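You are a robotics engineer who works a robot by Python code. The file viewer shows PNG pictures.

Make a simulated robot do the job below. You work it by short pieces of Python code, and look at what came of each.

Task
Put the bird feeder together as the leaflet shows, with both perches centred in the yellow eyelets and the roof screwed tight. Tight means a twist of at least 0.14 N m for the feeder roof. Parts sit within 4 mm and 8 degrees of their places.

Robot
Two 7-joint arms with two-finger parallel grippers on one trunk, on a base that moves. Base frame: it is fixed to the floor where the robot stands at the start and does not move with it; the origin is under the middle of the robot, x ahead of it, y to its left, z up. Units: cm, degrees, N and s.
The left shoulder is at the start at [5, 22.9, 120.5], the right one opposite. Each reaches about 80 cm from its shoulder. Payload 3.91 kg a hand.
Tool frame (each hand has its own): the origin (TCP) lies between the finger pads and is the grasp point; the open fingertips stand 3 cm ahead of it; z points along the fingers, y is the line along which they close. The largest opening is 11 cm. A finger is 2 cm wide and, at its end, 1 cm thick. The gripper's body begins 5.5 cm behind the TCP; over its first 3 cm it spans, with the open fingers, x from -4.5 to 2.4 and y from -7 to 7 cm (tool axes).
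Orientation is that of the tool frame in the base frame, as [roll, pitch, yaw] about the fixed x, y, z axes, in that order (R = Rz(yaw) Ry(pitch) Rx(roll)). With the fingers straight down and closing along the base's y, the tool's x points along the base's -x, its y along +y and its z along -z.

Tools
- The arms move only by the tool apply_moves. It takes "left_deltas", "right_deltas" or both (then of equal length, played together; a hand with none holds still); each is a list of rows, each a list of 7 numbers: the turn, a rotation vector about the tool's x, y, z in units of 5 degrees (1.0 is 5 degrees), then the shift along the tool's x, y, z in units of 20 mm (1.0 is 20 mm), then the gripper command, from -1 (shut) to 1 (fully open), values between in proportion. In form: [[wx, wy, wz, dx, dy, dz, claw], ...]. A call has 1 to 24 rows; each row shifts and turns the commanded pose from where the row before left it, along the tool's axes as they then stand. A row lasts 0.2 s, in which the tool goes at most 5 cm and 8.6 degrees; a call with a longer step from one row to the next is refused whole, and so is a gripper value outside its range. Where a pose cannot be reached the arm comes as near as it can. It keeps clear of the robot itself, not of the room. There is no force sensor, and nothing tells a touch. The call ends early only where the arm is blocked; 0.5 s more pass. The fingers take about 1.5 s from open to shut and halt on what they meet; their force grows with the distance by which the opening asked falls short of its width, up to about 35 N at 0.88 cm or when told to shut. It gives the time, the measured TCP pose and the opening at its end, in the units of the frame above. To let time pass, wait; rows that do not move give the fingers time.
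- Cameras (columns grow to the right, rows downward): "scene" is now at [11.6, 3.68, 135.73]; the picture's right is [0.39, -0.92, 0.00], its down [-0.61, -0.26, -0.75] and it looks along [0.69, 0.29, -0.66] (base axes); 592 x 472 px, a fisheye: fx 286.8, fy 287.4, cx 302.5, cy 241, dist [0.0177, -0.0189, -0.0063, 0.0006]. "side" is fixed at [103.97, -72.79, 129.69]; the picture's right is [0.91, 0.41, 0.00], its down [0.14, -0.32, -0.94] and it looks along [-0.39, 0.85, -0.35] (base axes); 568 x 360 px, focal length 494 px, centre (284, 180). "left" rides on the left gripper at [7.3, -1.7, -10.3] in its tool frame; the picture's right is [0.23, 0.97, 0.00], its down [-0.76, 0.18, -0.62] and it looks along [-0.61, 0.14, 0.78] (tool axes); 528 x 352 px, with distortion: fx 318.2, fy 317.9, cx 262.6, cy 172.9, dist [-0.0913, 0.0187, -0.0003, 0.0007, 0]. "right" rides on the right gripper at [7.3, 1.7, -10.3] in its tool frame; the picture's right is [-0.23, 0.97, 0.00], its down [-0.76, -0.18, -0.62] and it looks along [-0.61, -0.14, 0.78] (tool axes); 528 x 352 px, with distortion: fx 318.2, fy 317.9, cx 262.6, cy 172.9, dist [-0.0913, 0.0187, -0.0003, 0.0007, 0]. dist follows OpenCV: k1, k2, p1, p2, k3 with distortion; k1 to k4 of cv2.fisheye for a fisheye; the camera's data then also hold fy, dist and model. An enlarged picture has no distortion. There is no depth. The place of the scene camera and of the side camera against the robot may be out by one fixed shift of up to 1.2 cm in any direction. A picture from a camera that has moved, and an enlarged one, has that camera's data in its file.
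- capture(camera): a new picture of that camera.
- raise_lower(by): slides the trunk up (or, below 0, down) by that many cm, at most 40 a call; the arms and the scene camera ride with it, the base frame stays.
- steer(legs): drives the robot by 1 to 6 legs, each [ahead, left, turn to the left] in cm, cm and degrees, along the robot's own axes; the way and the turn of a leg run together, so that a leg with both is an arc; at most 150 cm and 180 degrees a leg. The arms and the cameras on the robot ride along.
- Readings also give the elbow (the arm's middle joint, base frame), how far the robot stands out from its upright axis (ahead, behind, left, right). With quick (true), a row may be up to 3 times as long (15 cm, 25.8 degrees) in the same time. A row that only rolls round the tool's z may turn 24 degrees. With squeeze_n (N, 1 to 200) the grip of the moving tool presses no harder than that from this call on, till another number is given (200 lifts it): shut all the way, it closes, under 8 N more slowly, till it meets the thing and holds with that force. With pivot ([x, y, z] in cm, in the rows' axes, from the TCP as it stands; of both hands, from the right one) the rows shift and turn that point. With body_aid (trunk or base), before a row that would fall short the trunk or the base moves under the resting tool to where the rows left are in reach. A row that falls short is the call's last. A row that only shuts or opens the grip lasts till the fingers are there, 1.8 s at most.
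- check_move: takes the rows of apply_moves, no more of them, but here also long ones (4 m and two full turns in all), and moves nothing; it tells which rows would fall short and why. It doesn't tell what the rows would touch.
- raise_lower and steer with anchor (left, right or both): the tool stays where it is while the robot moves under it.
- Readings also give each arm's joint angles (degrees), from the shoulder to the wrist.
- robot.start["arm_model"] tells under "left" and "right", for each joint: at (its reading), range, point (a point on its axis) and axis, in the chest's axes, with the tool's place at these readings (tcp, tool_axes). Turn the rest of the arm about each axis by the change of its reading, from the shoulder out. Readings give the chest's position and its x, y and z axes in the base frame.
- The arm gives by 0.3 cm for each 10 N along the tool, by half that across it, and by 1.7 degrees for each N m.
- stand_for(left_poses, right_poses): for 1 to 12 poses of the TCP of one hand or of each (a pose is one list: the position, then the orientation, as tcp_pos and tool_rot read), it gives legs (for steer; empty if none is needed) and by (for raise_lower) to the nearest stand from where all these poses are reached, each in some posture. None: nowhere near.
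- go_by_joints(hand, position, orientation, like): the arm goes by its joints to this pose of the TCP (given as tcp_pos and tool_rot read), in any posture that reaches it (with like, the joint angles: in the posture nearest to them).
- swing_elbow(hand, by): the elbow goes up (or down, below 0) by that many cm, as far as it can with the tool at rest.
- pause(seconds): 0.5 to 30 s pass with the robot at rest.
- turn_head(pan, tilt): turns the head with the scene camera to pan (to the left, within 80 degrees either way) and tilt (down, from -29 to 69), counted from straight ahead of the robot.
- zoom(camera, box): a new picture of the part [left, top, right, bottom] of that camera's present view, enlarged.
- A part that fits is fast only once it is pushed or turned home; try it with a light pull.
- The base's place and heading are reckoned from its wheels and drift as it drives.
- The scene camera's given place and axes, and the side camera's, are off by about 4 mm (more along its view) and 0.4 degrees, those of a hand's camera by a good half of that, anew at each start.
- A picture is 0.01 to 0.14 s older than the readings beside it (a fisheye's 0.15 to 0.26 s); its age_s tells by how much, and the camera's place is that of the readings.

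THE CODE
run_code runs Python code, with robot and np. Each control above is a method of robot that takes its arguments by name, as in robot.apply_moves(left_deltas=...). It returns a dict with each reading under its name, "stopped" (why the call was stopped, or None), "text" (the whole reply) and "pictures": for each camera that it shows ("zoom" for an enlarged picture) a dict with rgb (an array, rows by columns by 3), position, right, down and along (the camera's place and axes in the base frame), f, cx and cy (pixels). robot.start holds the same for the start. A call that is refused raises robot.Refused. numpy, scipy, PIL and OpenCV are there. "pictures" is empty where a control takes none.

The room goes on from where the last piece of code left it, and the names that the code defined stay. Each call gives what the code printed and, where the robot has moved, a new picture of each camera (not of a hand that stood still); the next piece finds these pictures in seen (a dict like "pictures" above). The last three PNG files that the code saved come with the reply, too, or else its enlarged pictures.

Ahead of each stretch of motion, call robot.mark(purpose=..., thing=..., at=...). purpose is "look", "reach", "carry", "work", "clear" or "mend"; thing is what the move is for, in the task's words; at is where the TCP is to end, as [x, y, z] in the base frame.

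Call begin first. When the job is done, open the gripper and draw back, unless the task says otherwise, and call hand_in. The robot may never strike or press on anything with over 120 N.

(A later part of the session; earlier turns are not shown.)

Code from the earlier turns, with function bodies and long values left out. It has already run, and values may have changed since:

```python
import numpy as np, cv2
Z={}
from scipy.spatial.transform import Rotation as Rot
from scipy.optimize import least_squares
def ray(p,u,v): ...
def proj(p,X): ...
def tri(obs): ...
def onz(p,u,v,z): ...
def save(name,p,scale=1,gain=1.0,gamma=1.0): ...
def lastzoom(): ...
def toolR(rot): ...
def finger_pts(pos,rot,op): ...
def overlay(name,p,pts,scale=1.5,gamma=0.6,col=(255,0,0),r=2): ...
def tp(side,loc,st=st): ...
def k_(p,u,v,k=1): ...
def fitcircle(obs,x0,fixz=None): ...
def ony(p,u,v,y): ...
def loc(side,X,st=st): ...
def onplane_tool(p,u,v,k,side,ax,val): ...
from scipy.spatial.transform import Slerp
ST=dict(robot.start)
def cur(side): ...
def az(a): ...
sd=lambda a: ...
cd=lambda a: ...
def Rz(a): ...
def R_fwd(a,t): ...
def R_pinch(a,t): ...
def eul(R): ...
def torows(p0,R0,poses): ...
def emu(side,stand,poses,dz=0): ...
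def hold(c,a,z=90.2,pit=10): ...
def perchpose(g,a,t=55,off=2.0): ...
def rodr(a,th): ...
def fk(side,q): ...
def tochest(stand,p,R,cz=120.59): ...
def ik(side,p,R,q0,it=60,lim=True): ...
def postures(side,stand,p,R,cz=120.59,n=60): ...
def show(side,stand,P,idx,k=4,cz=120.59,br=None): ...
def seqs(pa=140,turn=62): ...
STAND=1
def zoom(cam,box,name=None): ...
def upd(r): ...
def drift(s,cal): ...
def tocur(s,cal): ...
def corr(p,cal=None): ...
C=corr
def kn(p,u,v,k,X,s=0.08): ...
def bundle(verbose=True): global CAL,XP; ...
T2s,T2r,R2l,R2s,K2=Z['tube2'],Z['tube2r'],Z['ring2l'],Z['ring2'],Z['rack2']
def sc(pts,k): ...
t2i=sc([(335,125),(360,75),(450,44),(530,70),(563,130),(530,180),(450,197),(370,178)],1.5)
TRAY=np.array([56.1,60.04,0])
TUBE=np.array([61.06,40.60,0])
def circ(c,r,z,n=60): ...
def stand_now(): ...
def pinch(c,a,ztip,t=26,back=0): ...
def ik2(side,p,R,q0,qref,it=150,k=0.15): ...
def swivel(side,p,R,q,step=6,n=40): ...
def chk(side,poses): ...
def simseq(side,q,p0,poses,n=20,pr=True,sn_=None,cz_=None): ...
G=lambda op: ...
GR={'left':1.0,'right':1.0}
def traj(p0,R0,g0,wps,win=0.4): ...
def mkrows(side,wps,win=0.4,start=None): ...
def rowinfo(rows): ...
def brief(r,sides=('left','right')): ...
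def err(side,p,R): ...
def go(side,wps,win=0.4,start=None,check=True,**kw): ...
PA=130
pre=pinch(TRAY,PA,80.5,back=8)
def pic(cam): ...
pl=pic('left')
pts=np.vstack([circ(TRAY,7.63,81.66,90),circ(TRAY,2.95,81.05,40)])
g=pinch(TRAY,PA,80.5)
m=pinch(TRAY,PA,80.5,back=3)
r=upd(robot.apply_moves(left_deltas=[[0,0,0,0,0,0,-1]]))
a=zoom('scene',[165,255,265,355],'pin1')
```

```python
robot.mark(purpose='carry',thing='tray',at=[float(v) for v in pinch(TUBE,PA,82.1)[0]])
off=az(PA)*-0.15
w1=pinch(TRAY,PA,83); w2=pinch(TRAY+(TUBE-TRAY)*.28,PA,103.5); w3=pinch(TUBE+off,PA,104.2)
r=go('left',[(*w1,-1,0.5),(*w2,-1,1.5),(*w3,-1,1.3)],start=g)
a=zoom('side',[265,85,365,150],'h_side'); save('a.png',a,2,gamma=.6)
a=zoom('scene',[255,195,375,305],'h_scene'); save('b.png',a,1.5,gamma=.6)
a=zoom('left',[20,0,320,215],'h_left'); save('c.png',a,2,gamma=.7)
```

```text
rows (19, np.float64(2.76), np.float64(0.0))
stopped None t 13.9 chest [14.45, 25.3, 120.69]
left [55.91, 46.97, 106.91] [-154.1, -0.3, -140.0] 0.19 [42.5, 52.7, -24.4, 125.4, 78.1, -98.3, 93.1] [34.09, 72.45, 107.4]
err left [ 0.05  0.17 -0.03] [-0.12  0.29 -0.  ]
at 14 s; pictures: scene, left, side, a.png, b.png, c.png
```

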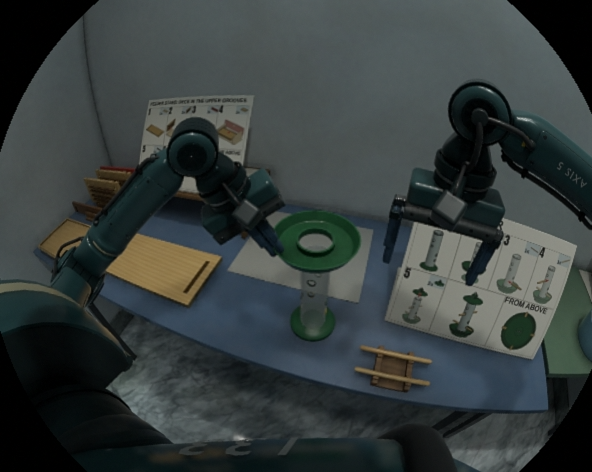

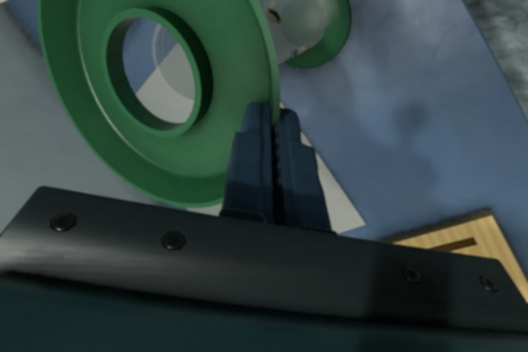

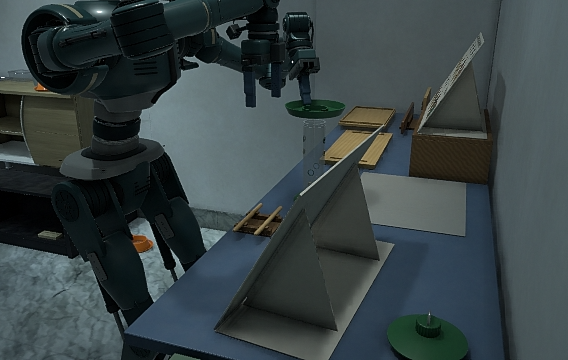

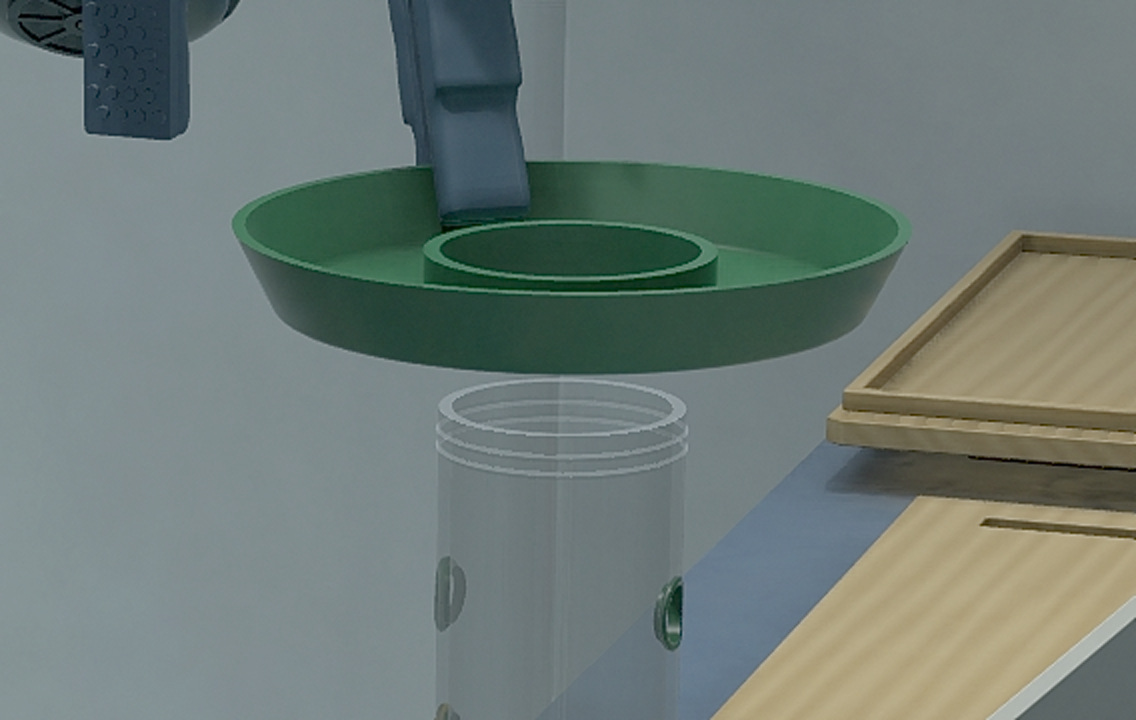

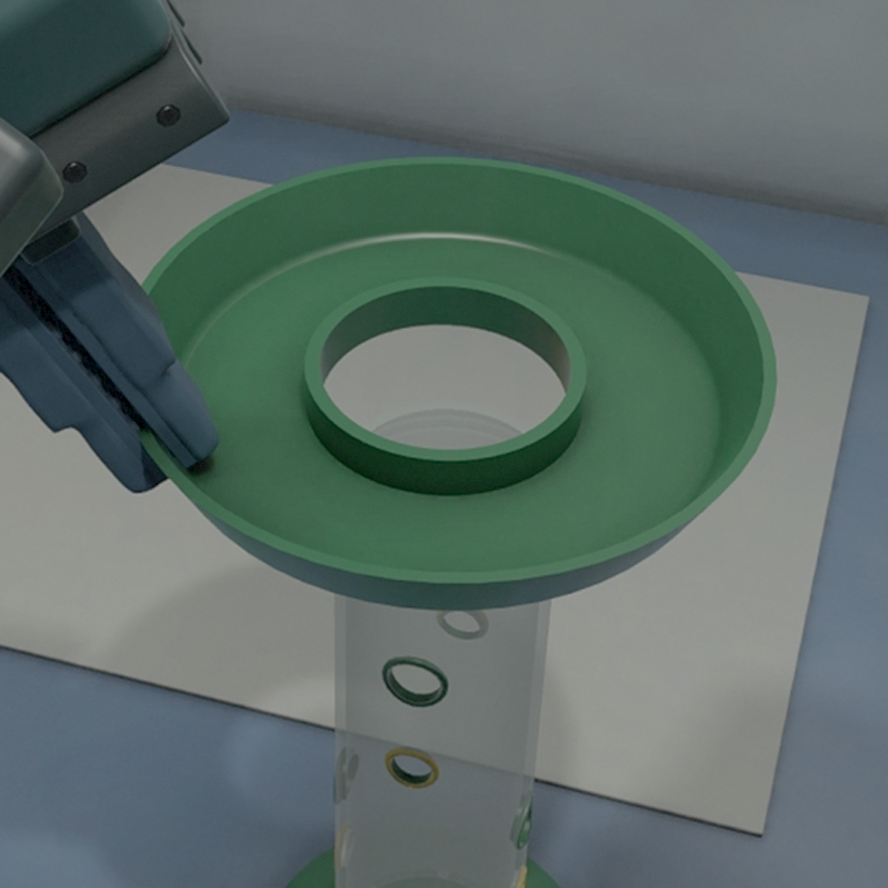

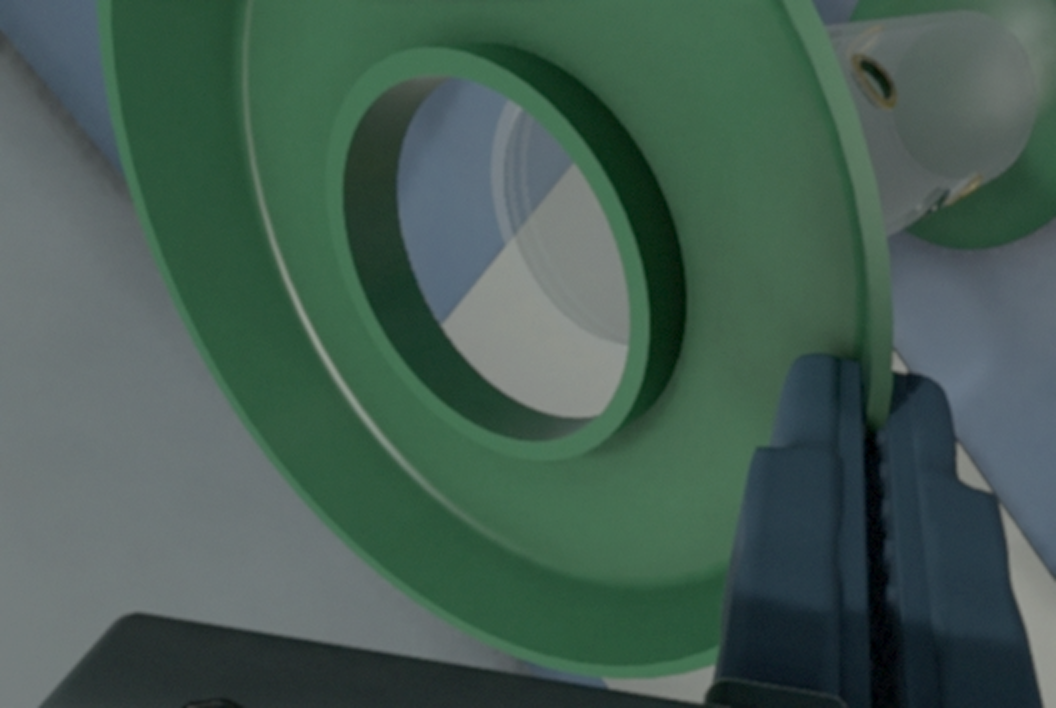

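```python
def fitrig(items,x0,free_r=False,fixtilt=False,pr=True):
    "items: (pic, pts, r, h). x: cx,cy,cz,tiltx,tilty (deg)"
    data=[(C(p),np.array(pts,float),r,h) for p,pts,r,h in items]
    keys=sorted({(r,h) for _,_,r,h in data})
    t=np.linspace(0,2*np.pi,721)
    def res(q):
        R=Rot.from_rotvec(np.radians([q[3],q[4],0])).as_matrix(); out=[]
        for c,pts,r,h in data:
            k=keys.index((r,h)); rr=r+q[5+2*k]; hh=h+q[6+2*k]
            X=q[:3]+np.stack([rr*np.cos(t),rr*np.sin(t),hh+0*t],1)@R.T; U=proj(c,X); d=(q[:3]-c['position'])@c['along']
            for u in pts:
                i=min(np.argmin(((U-u)**2).sum(1)),719); tg=U[i+1]-U[i]; tg/=np.linalg.norm(tg)
                out.append((tg[0]*(u[1]-U[i,1])-tg[1]*(u[0]-U[i,0]))*d/c['f'])
        return np.r_[out,q[5:]*(0.3 if free_r else 3),q[3:5]*(1 if fixtilt else 0.001)]
    s=least_squares(res,np.r_[x0,0,0,np.zeros(2*len(keys))],diff_step=None,x_scale=1,loss='soft_l1',f_scale=.08)
    if pr: print('c',s.x[:3].round(2),'tilt',s.x[3:5].round(2),'d',dict(zip(keys,s.x[5:].reshape(-1,2).round(2).tolist())),'rms',np.sqrt(np.mean(s.fun**2)).round(3))
    return s.x[:5]
HS,HD,HL=Z['h_scene'],Z['h_side'],Z['h_left']
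items=[(HD,sc([(232,224),(300,185),(400,168),(560,161),(700,169),(840,194),(913,232),(840,271),(700,290),(560,294),(400,282),(290,260)],2),7.63,2.1),
(HS,sc([(150,272),(250,193),(350,164),(450,156),(560,172),(680,225),(750,295),(776,375),(750,455),(680,528),(560,574),(450,583),(350,573),(250,535),(180,484)],1.5),7.63,2.1),
(HL,sc([(100,30),(122,180),(190,335),(300,500),(420,605),(530,660),(640,677),(700,668)],2),7.63,2.1),
(HD,sc([(439,249),(490,230),(570,224),(650,231),(702,252),(650,272),(570,278),(490,271)],2),2.96,1.5),
(HS,sc([(319,365),(350,312),(440,286),(530,312),(570,372),(535,428),(445,450),(355,424)],1.5),2.96,1.5),
(HL,sc([(343,190),(365,110),(435,77),(520,105),(600,205),(631,320),(610,405),(545,440),(450,405),(372,305)],2),2.96,1.5)]
xt=fitrig(items,[61,40.6,103.2],free_r=True)
items=[(HD,sc([(438,407),(490,384),(560,377),(630,384),(686,409),(630,430),(560,436),(490,429)],2),2.8,0),
(HD,sc([(453,407),(500,386),(560,381),(620,386),(672,408),(620,427),(560,432),(500,427)],2),2.48,0),
(HS,sc([(380,420),(440,408),(500,419)],1.5),2.8,0),
(HL,sc([(503,108),(491,170),(505,245)],2),2.8,0),(T2s,t2i,2.48,0),(T2r,sc([(780,545),(812,440),(890,345),(975,285),(1050,256)],2),2.48,0)]
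xu=fitrig(items,[61,40.6,101.2],free_r=True,fixtilt=True)
print(xt[:2]-xu[:2])
```

```text
c [ 61.04  40.73 103.34] tilt [-0.52 -0.03] d {(2.96, 1.5): [-0.01, -0.02], (7.63, 2.1): [-0.05, -0.01]} rms 0.048
c [ 61.    40.53 101.29] tilt [-0.01  0.  ] d {(2.48, 0): [0.01, -0.0], (2.8, 0): [-0.03, -0.01]} rms 0.049
[0.04084641 0.20293618]
at 14 s; pictures: none, as the robot has not moved
```

```python
print('side tray',onz(C(HD),*sc([(570.5,250.5)],2)[0],104.82),'side tube',onz(C(HD),*sc([(562,407)],2)[0],101.29))
for p,nm in((HD,'a'),(HS,'b'),(HL,'c')):
    overlay(nm+'.png',C(p),np.vstack([circ(xt,2.95,xt[2]+1.48,50),circ(xt,7.58,xt[2]+2.09,70),circ(xu,2.77,xu[2],40),circ(xt,2.95,xt[2],30)]),2,.6,r=1)
```

```text
side tray [ 61.08  40.82 104.82] side tube [ 61.07  40.5  101.29]
at 14 s; pictures: a.png, b.png, c.png
```

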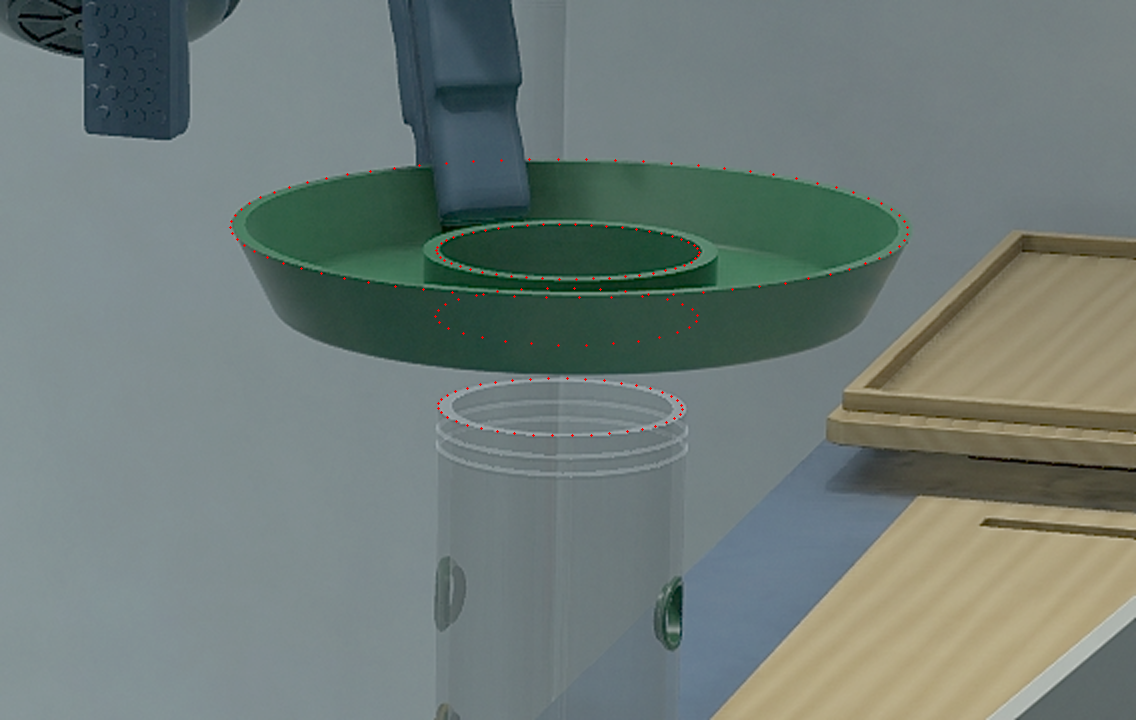

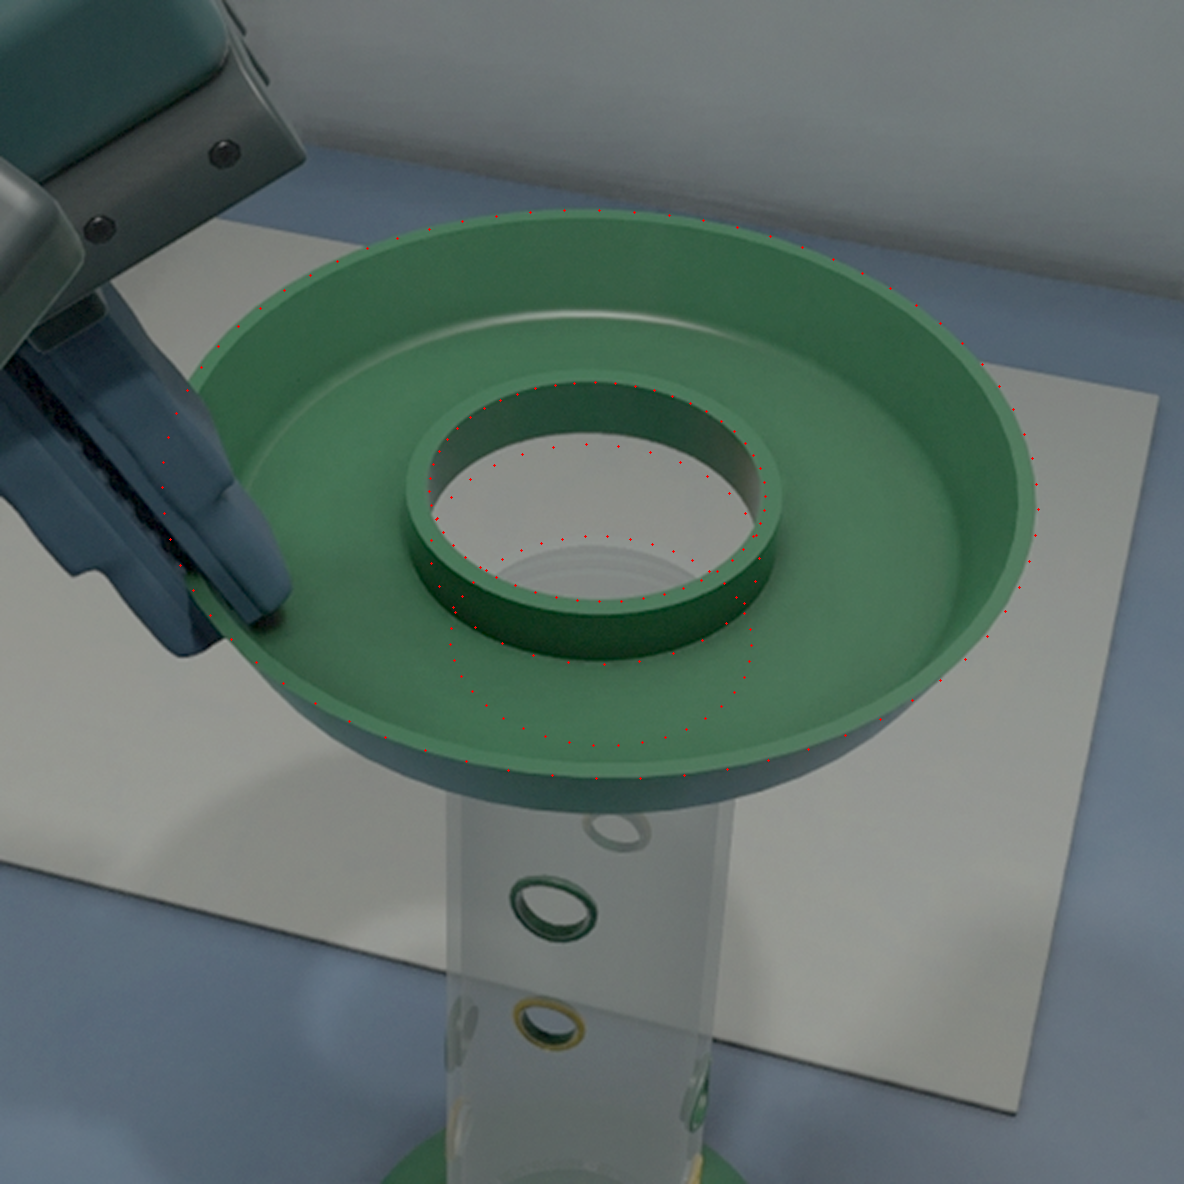

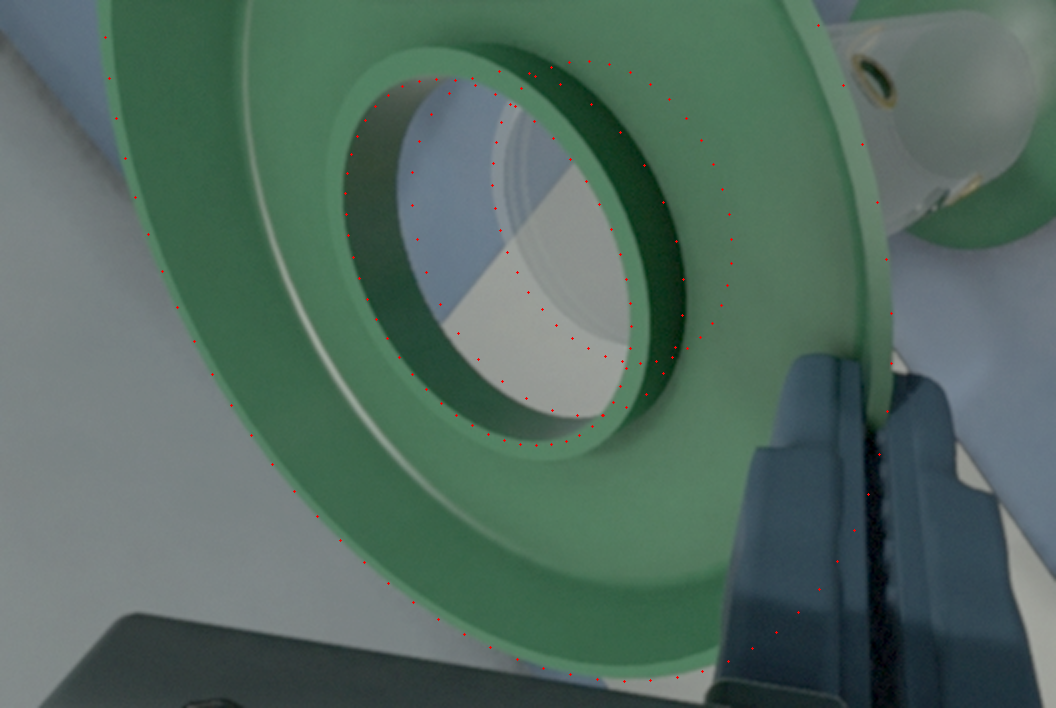

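```python
def rel(side,steps,win=0.4,**kw):
    "steps: (dpos world, rotvec world deg, grip, secs) cumulative from the present pose"
    p0,R0=cur(side); wps=[(p0+np.array(d,float),Rot.from_rotvec(w,degrees=True).as_matrix()@R0,g,t) for d,w,g,t in steps]
    return go(side,wps,win,**kw)
O=[0,0,0]
r=rel('left',[([-0.07,-0.2,-1.0],O,-1,0.5),([-0.07,-0.2,-6],O,-1,1.6)])
a=zoom('side',[265,95,365,160],'h_side'); save('a.png',a,2,gamma=.6)
a=zoom('scene',[255,215,375,345],'h_scene'); save('b.png',a,1.5,gamma=.6)
a=zoom('left',[20,0,320,215],'h_left'); save('c.png',a,2,gamma=.7)
```

```text
rows (13, np.float64(0.6), np.float64(0.0))
stopped None t 16.8 chest [14.44, 25.31, 120.69]
left [55.71, 46.75, 101.12] [-153.9, -0.1, -140.0] 0.19 [32.8, 53.8, -26.5, 125.7, 70.9, -90.0, 89.9] [31.7, 72.68, 105.52]
err left [-0.13 -0.02  0.21] [-0.02 -0.28  0.  ]
at 17 s; pictures: scene, left, side, a.png, b.png, c.png
```

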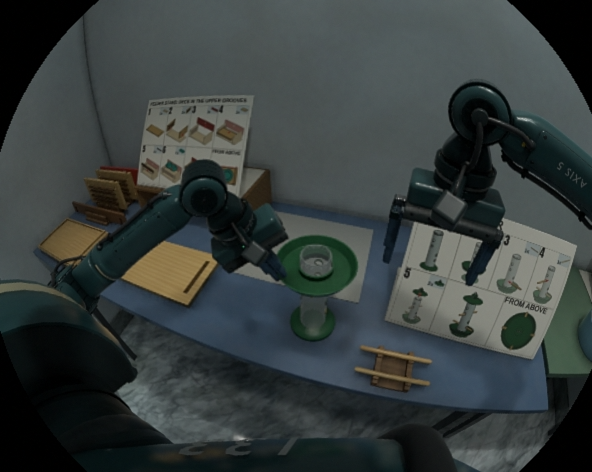

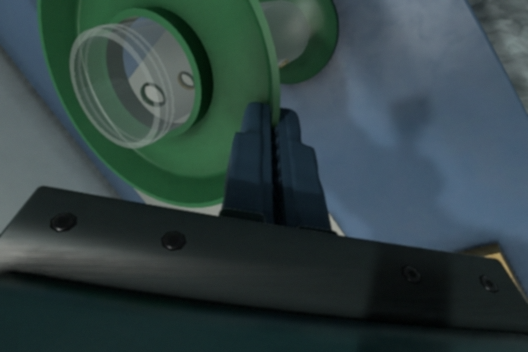

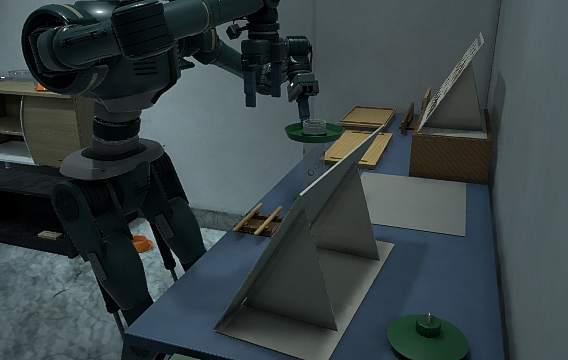

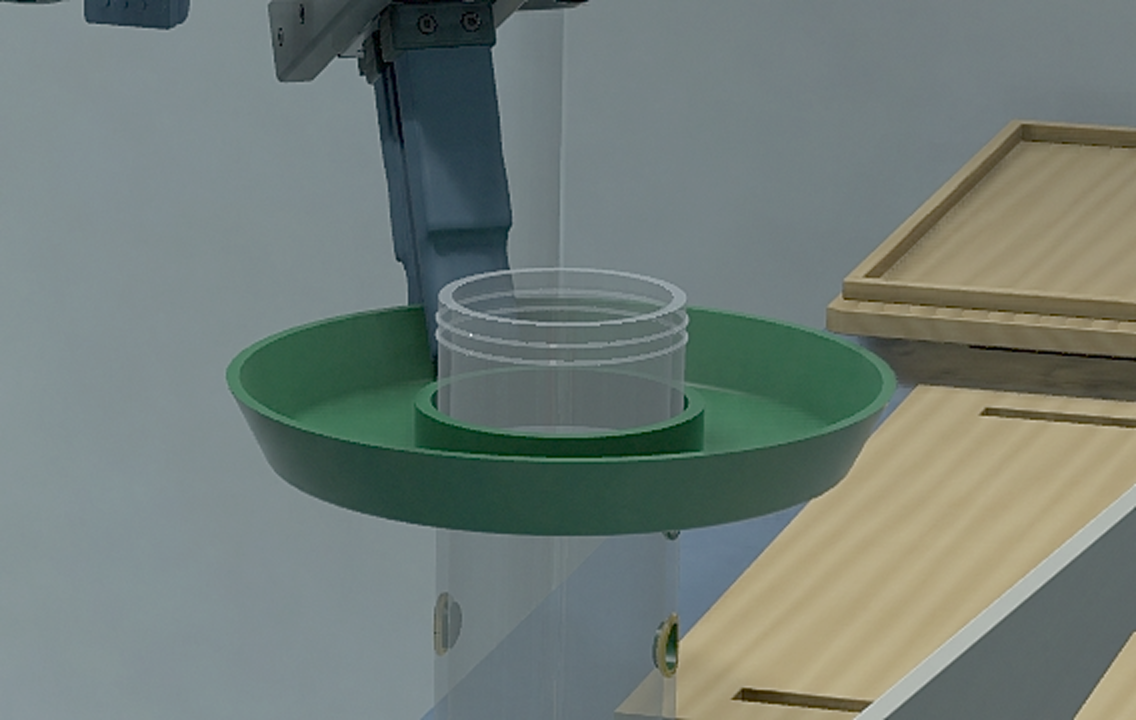

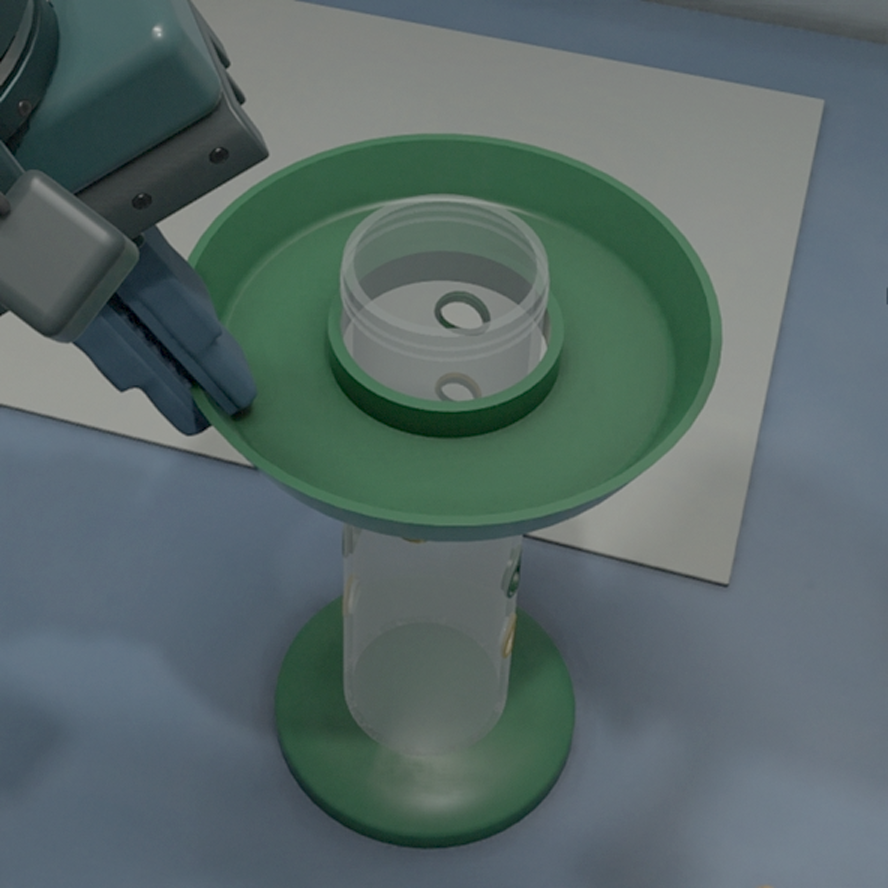

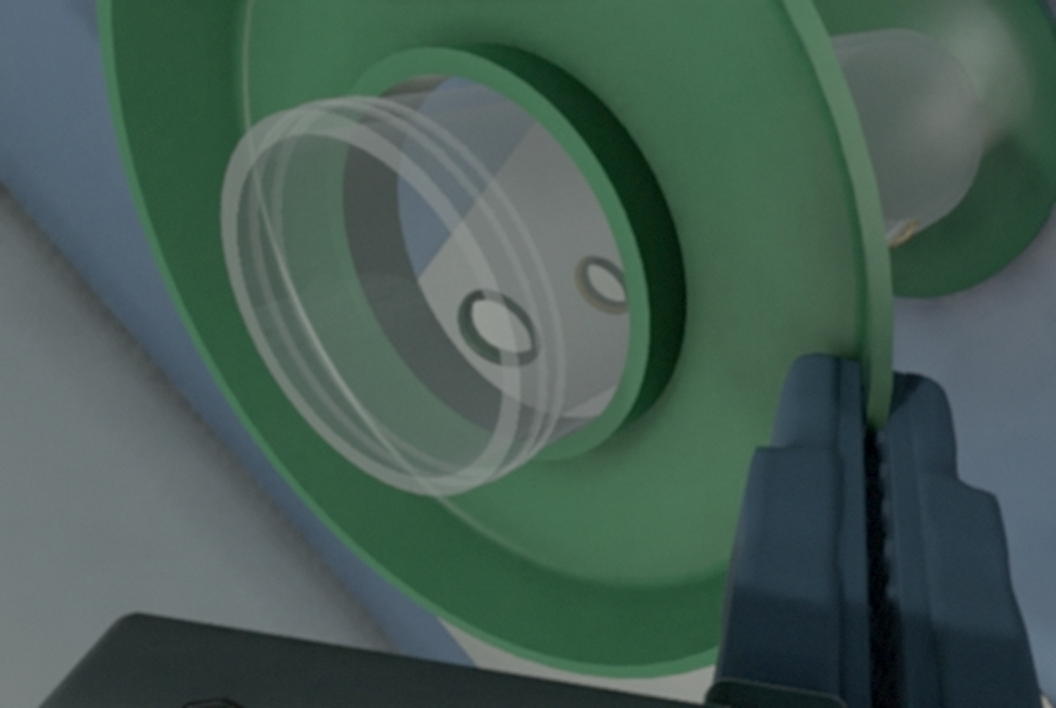

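```python
dz=84.7-ST['left_tcp_pos'][2]
r=rel('left',[([0.07,0,dz+1.5],O,-1,2.2),([0.07,0,dz],O,-1,0.8)])
a=zoom('scene',[255,240,375,365],'h_scene'); save('b.png',a,1.5,gamma=.6)
a=zoom('left',[20,0,320,215],'h_left'); save('c.png',a,2,gamma=.7)
a=zoom('side',[265,150,345,215],'h_side'); save('a.png',a,2,gamma=.6)
```

```text
rows (17, np.float64(1.36), np.float64(0.0))
stopped None t 20.3 chest [14.39, 25.3, 120.7]
left [55.95, 46.74, 84.86] [-153.6, -0.1, -140.1] 0.19 [15.0, 50.4, -33.8, 114.1, 54.6, -68.1, 79.2] [26.83, 71.16, 101.17]
err left [ 0.17 -0.01  0.16] [-0.23 -0.19 -0.1 ]
at 20 s; pictures: scene, left, side, b.png, c.png, a.png
```

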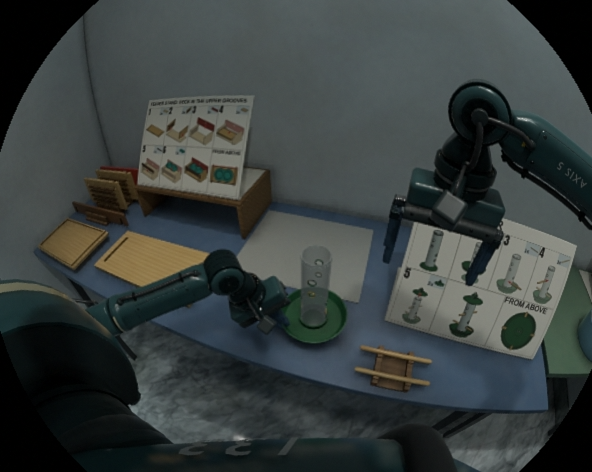

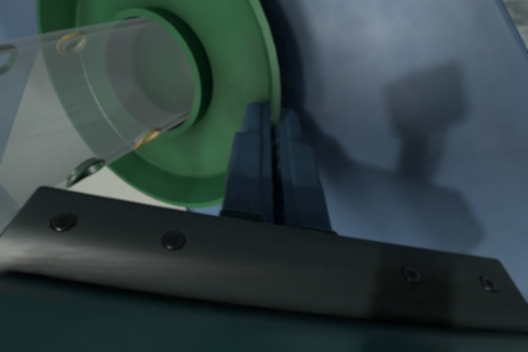

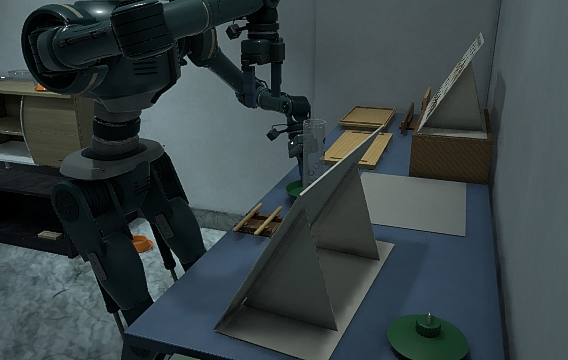

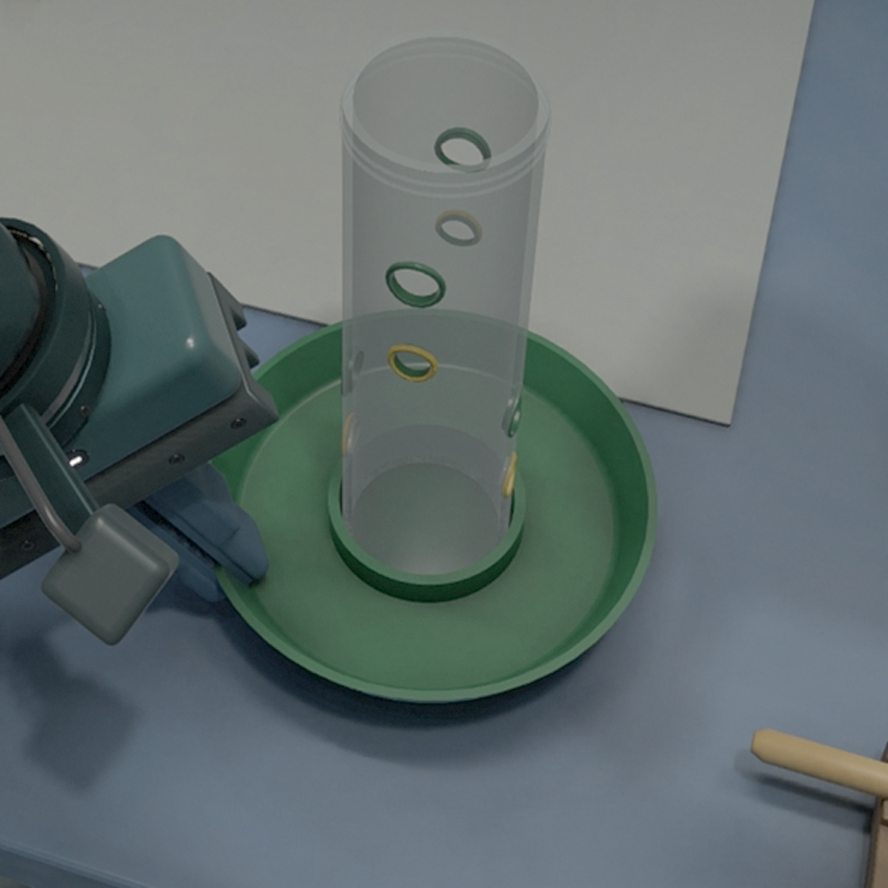

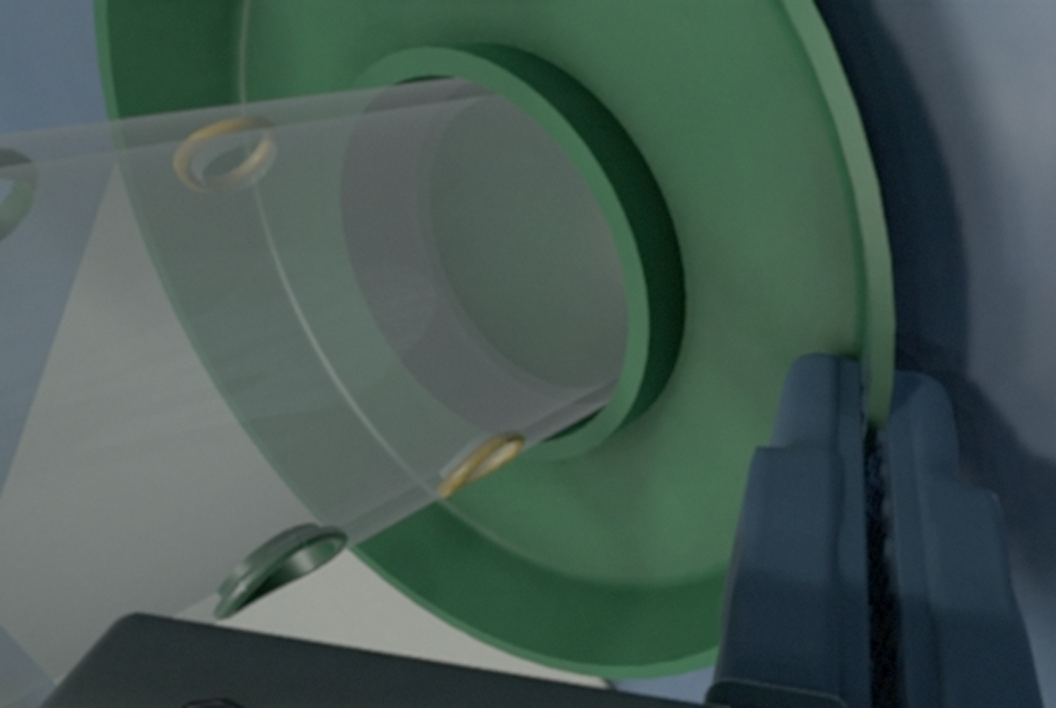

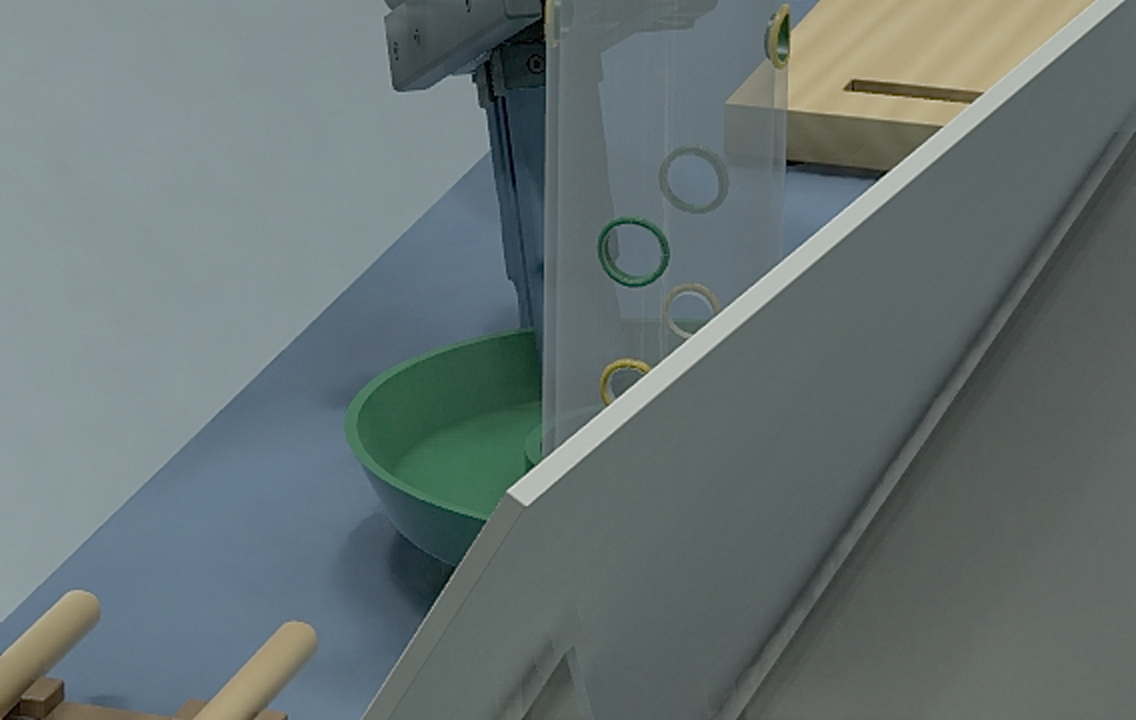

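```python
def boxpts(x,y,z,s=0.7):
    g=[np.linspace(a,b,max(2,int(abs(b-a)/s)+1)) for a,b in(x,y,z)]
    X=np.stack(np.meshgrid(*g,indexing='ij'),-1); m=np.zeros(X.shape[:3],bool); m[[0,-1]]=1;m[:,[0,-1]]=1;m[:,:,[0,-1]]=1
    return X[m]
def gripper(side,op):
    s=-1 if side=='left' else 1; h=op/2; parts={}
    parts['finger']=np.vstack([boxpts((-1,1),(k*h,k*(h+1)),(0.2,3.1),.4) for k in(1,-1)]+[boxpts((-1.15,1.15),(k*h,k*(h+1.4)),(-4.3,0.2)) for k in(1,-1)]+[boxpts((-1.3,1.3),(k*(h-.3),k*(h+1.5)),(-7,-4.3)) for k in(1,-1)])
    parts['body']=np.vstack([boxpts((-2.3,2.3),(-5.6,5.6),(-7.8,-5.5)),boxpts((-2.4,2.4),(-5.8,5.8),(-11.5,-7.8)),boxpts((-4.5,-2.3),(-2,2),(-9.5,-5.9))])
    t=np.linspace(0,2*np.pi,24,endpoint=False)
    parts['wrist']=np.vstack([np.stack([3.9*np.cos(t),3.9*np.sin(t),z+0*t],1) for z in np.arange(-23,-11,1.)])
    parts['cam']=np.vstack([boxpts((6.3,10.4),(s*1.9-1.9,s*1.9+1.9),(-13.2,-9.3)),boxpts((3,8),(s*1.4-.6,s*1.4+.6),(-14,-12))])
    return parts
def sd_cyl(X,c,r,z0,z1):
    a=np.hypot(X[:,0]-c[0],X[:,1]-c[1])-r; b=np.maximum(z0-X[:,2],X[:,2]-z1)
    return np.minimum(np.maximum(a,b),0)+np.hypot(np.maximum(a,0),np.maximum(b,0))
def sd_seg(X,a,b,r):
    a=np.array(a,float);b=np.array(b,float);t=np.clip((X-a)@(b-a)/((b-a)@(b-a)),0,1); return np.linalg.norm(X-a-t[:,None]*(b-a),axis=1)-r
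def sd_box(X,c,R,h):
    q=np.abs((X-c)@R)-h; return np.linalg.norm(np.maximum(q,0),axis=1)+np.minimum(q.max(1),0)
def sd_tray(X,c,z):
    r=np.hypot(X[:,0]-c[0],X[:,1]-c[1]); Y=np.stack([r,0*r,X[:,2]-z],1)
    return np.minimum.reduce([sd_seg(Y,[6.5,0,.15],[7.48,0,2.0],.14),sd_seg(Y,[3,0,.2],[6.5,0,.2],.2),sd_seg(Y,[3.13,0,.2],[3.13,0,1.35],.18)])
_a=np.array([67.4,24.9,79.9]);_b=np.array([66.62,-17.08,79.9]);_c=np.array([82.25,24.66,106.2])
_e1=(_b-_a)/np.linalg.norm(_b-_a);_e2=(_c-_a)-_e1*((_c-_a)@_e1);_L=np.linalg.norm(_e2);_e2/=_L
LEAF=((_b+_c)/2,np.stack([_e1,_e2,np.cross(_e1,_e2)],1),np.array([21.2,_L/2+.2,.3]))
OB={'table':lambda X:sd_box(X,np.array([77,50,78.05]),Rz(5),np.array([30,75,1.5])),
 'tube':lambda X:sd_cyl(X,TUBE,2.8,79.5,101.3),'tray':lambda X:sd_tray(X,TUBE,81.05),'leaflet':lambda X:sd_box(X,*LEAF),
 'rack':lambda X:sd_box(X,np.array([55.3,20.3,80.8]),Rz(4.6),np.array([4.3,4.0,1.3])),
 'board':lambda X:sd_box(X,np.array([59.3,87,80.5]),Rz(6),np.array([8.8,16.3,.9]))}
def clear(side,poses,obs=None,skip=(),lim=3.0):
    out={}
    for i,(p,R,g) in enumerate(poses):
        for pn,Q in gripper(side,(g+1)*5.5).items():
            X=Q@R.T+p
            for on,f in (obs or OB).items():
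                if (pn,on) in skip: continue
                d=f(X).min()
                if d<out.get((pn,on),(99,))[0]: out[(pn,on)]=(round(float(d),2),i)
    print({k:v for k,v in out.items() if v[0]<lim})
HA=95.7
H=hold(TUBE,HA)
p0,R0=cur('left')
w1=(p0-R0[:,2]*3.2,R0); preH=(H[0]-H[1][:,2]*6.5,H[1])
sl=Slerp([0,1],Rot.from_matrix([R0,H[1]])); print(np.degrees(Rot.from_matrix(R0.T@H[1]).magnitude()))
w2=(np.array([57.3,50.2,91.5]),sl(0.4).as_matrix())
W=[(*w1,G(2.0),0.6),(*w2,G(5),1.2),(*preH,G(8.5),1.8)]
GR['left']=G(2.0)
tr=traj(p0,R0,G(2.0),W); clear('left',tr); print(rowinfo(torows(p0,R0,tr)))
print(robot.check_move(left_deltas=torows(p0,R0,tr))['text'])
clear('left',[(*H,G(8.5))]); GR['left']=-1
```

```text
86.50290177638513
{('finger', 'table'): (1.89, 0), ('finger', 'tube'): (2.15, 0), ('finger', 'tray'): (0.52, 1), ('body', 'tube'): (2.74, 0)}
(20, np.float64(1.07), np.float64(5.77))
every row is in reach
{('finger', 'tube'): (1.45, 0)}
at 20 s; pictures: scene, side
```

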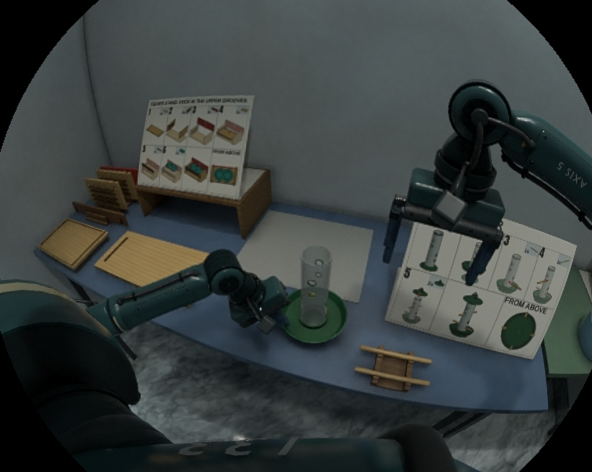

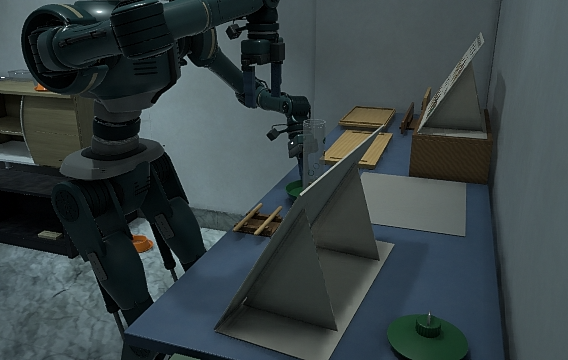

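```python
robot.mark(purpose='clear',thing='tray',at=[float(v) for v in w1[0]])
r=upd(robot.apply_moves(left_deltas=[[0,0,0,0,0,0,G(2.0)]])); GR['left']=G(2.0); brief(r,['left'])
robot.mark(purpose='reach',thing='tube',at=[float(v) for v in H[0]])
r=go('left',W)
a=zoom('scene',[255,240,375,365],'p_scene'); save('b.png',a,1.5,gamma=.6)
a=zoom('left',[130,0,430,200],'p_left'); save('c.png',a,2,gamma=.7)
```

```text
stopped None t 20.9 chest [14.43, 25.3, 120.68]
left [56.02, 46.73, 84.57] [-154.0, 0.3, -140.0] 1.98 [15.0, 50.1, -34.1, 113.8, 54.0, -68.2, 79.2] [26.6, 71.1, 100.74]
rows (20, np.float64(1.16), np.float64(5.77))
stopped None t 25.4 chest [14.44, 25.3, 120.69]
left [60.24, 48.0, 91.49] [177.2, -80.4, -81.6] 8.55 [16.4, 38.5, -14.8, 77.3, 121.3, -80.5, 89.3] [28.34, 66.95, 97.46]
err left [-0.09  0.05 -0.01] [-0.46  0.42 -0.06]
at 25 s; pictures: scene, left, side, b.png, c.png
```

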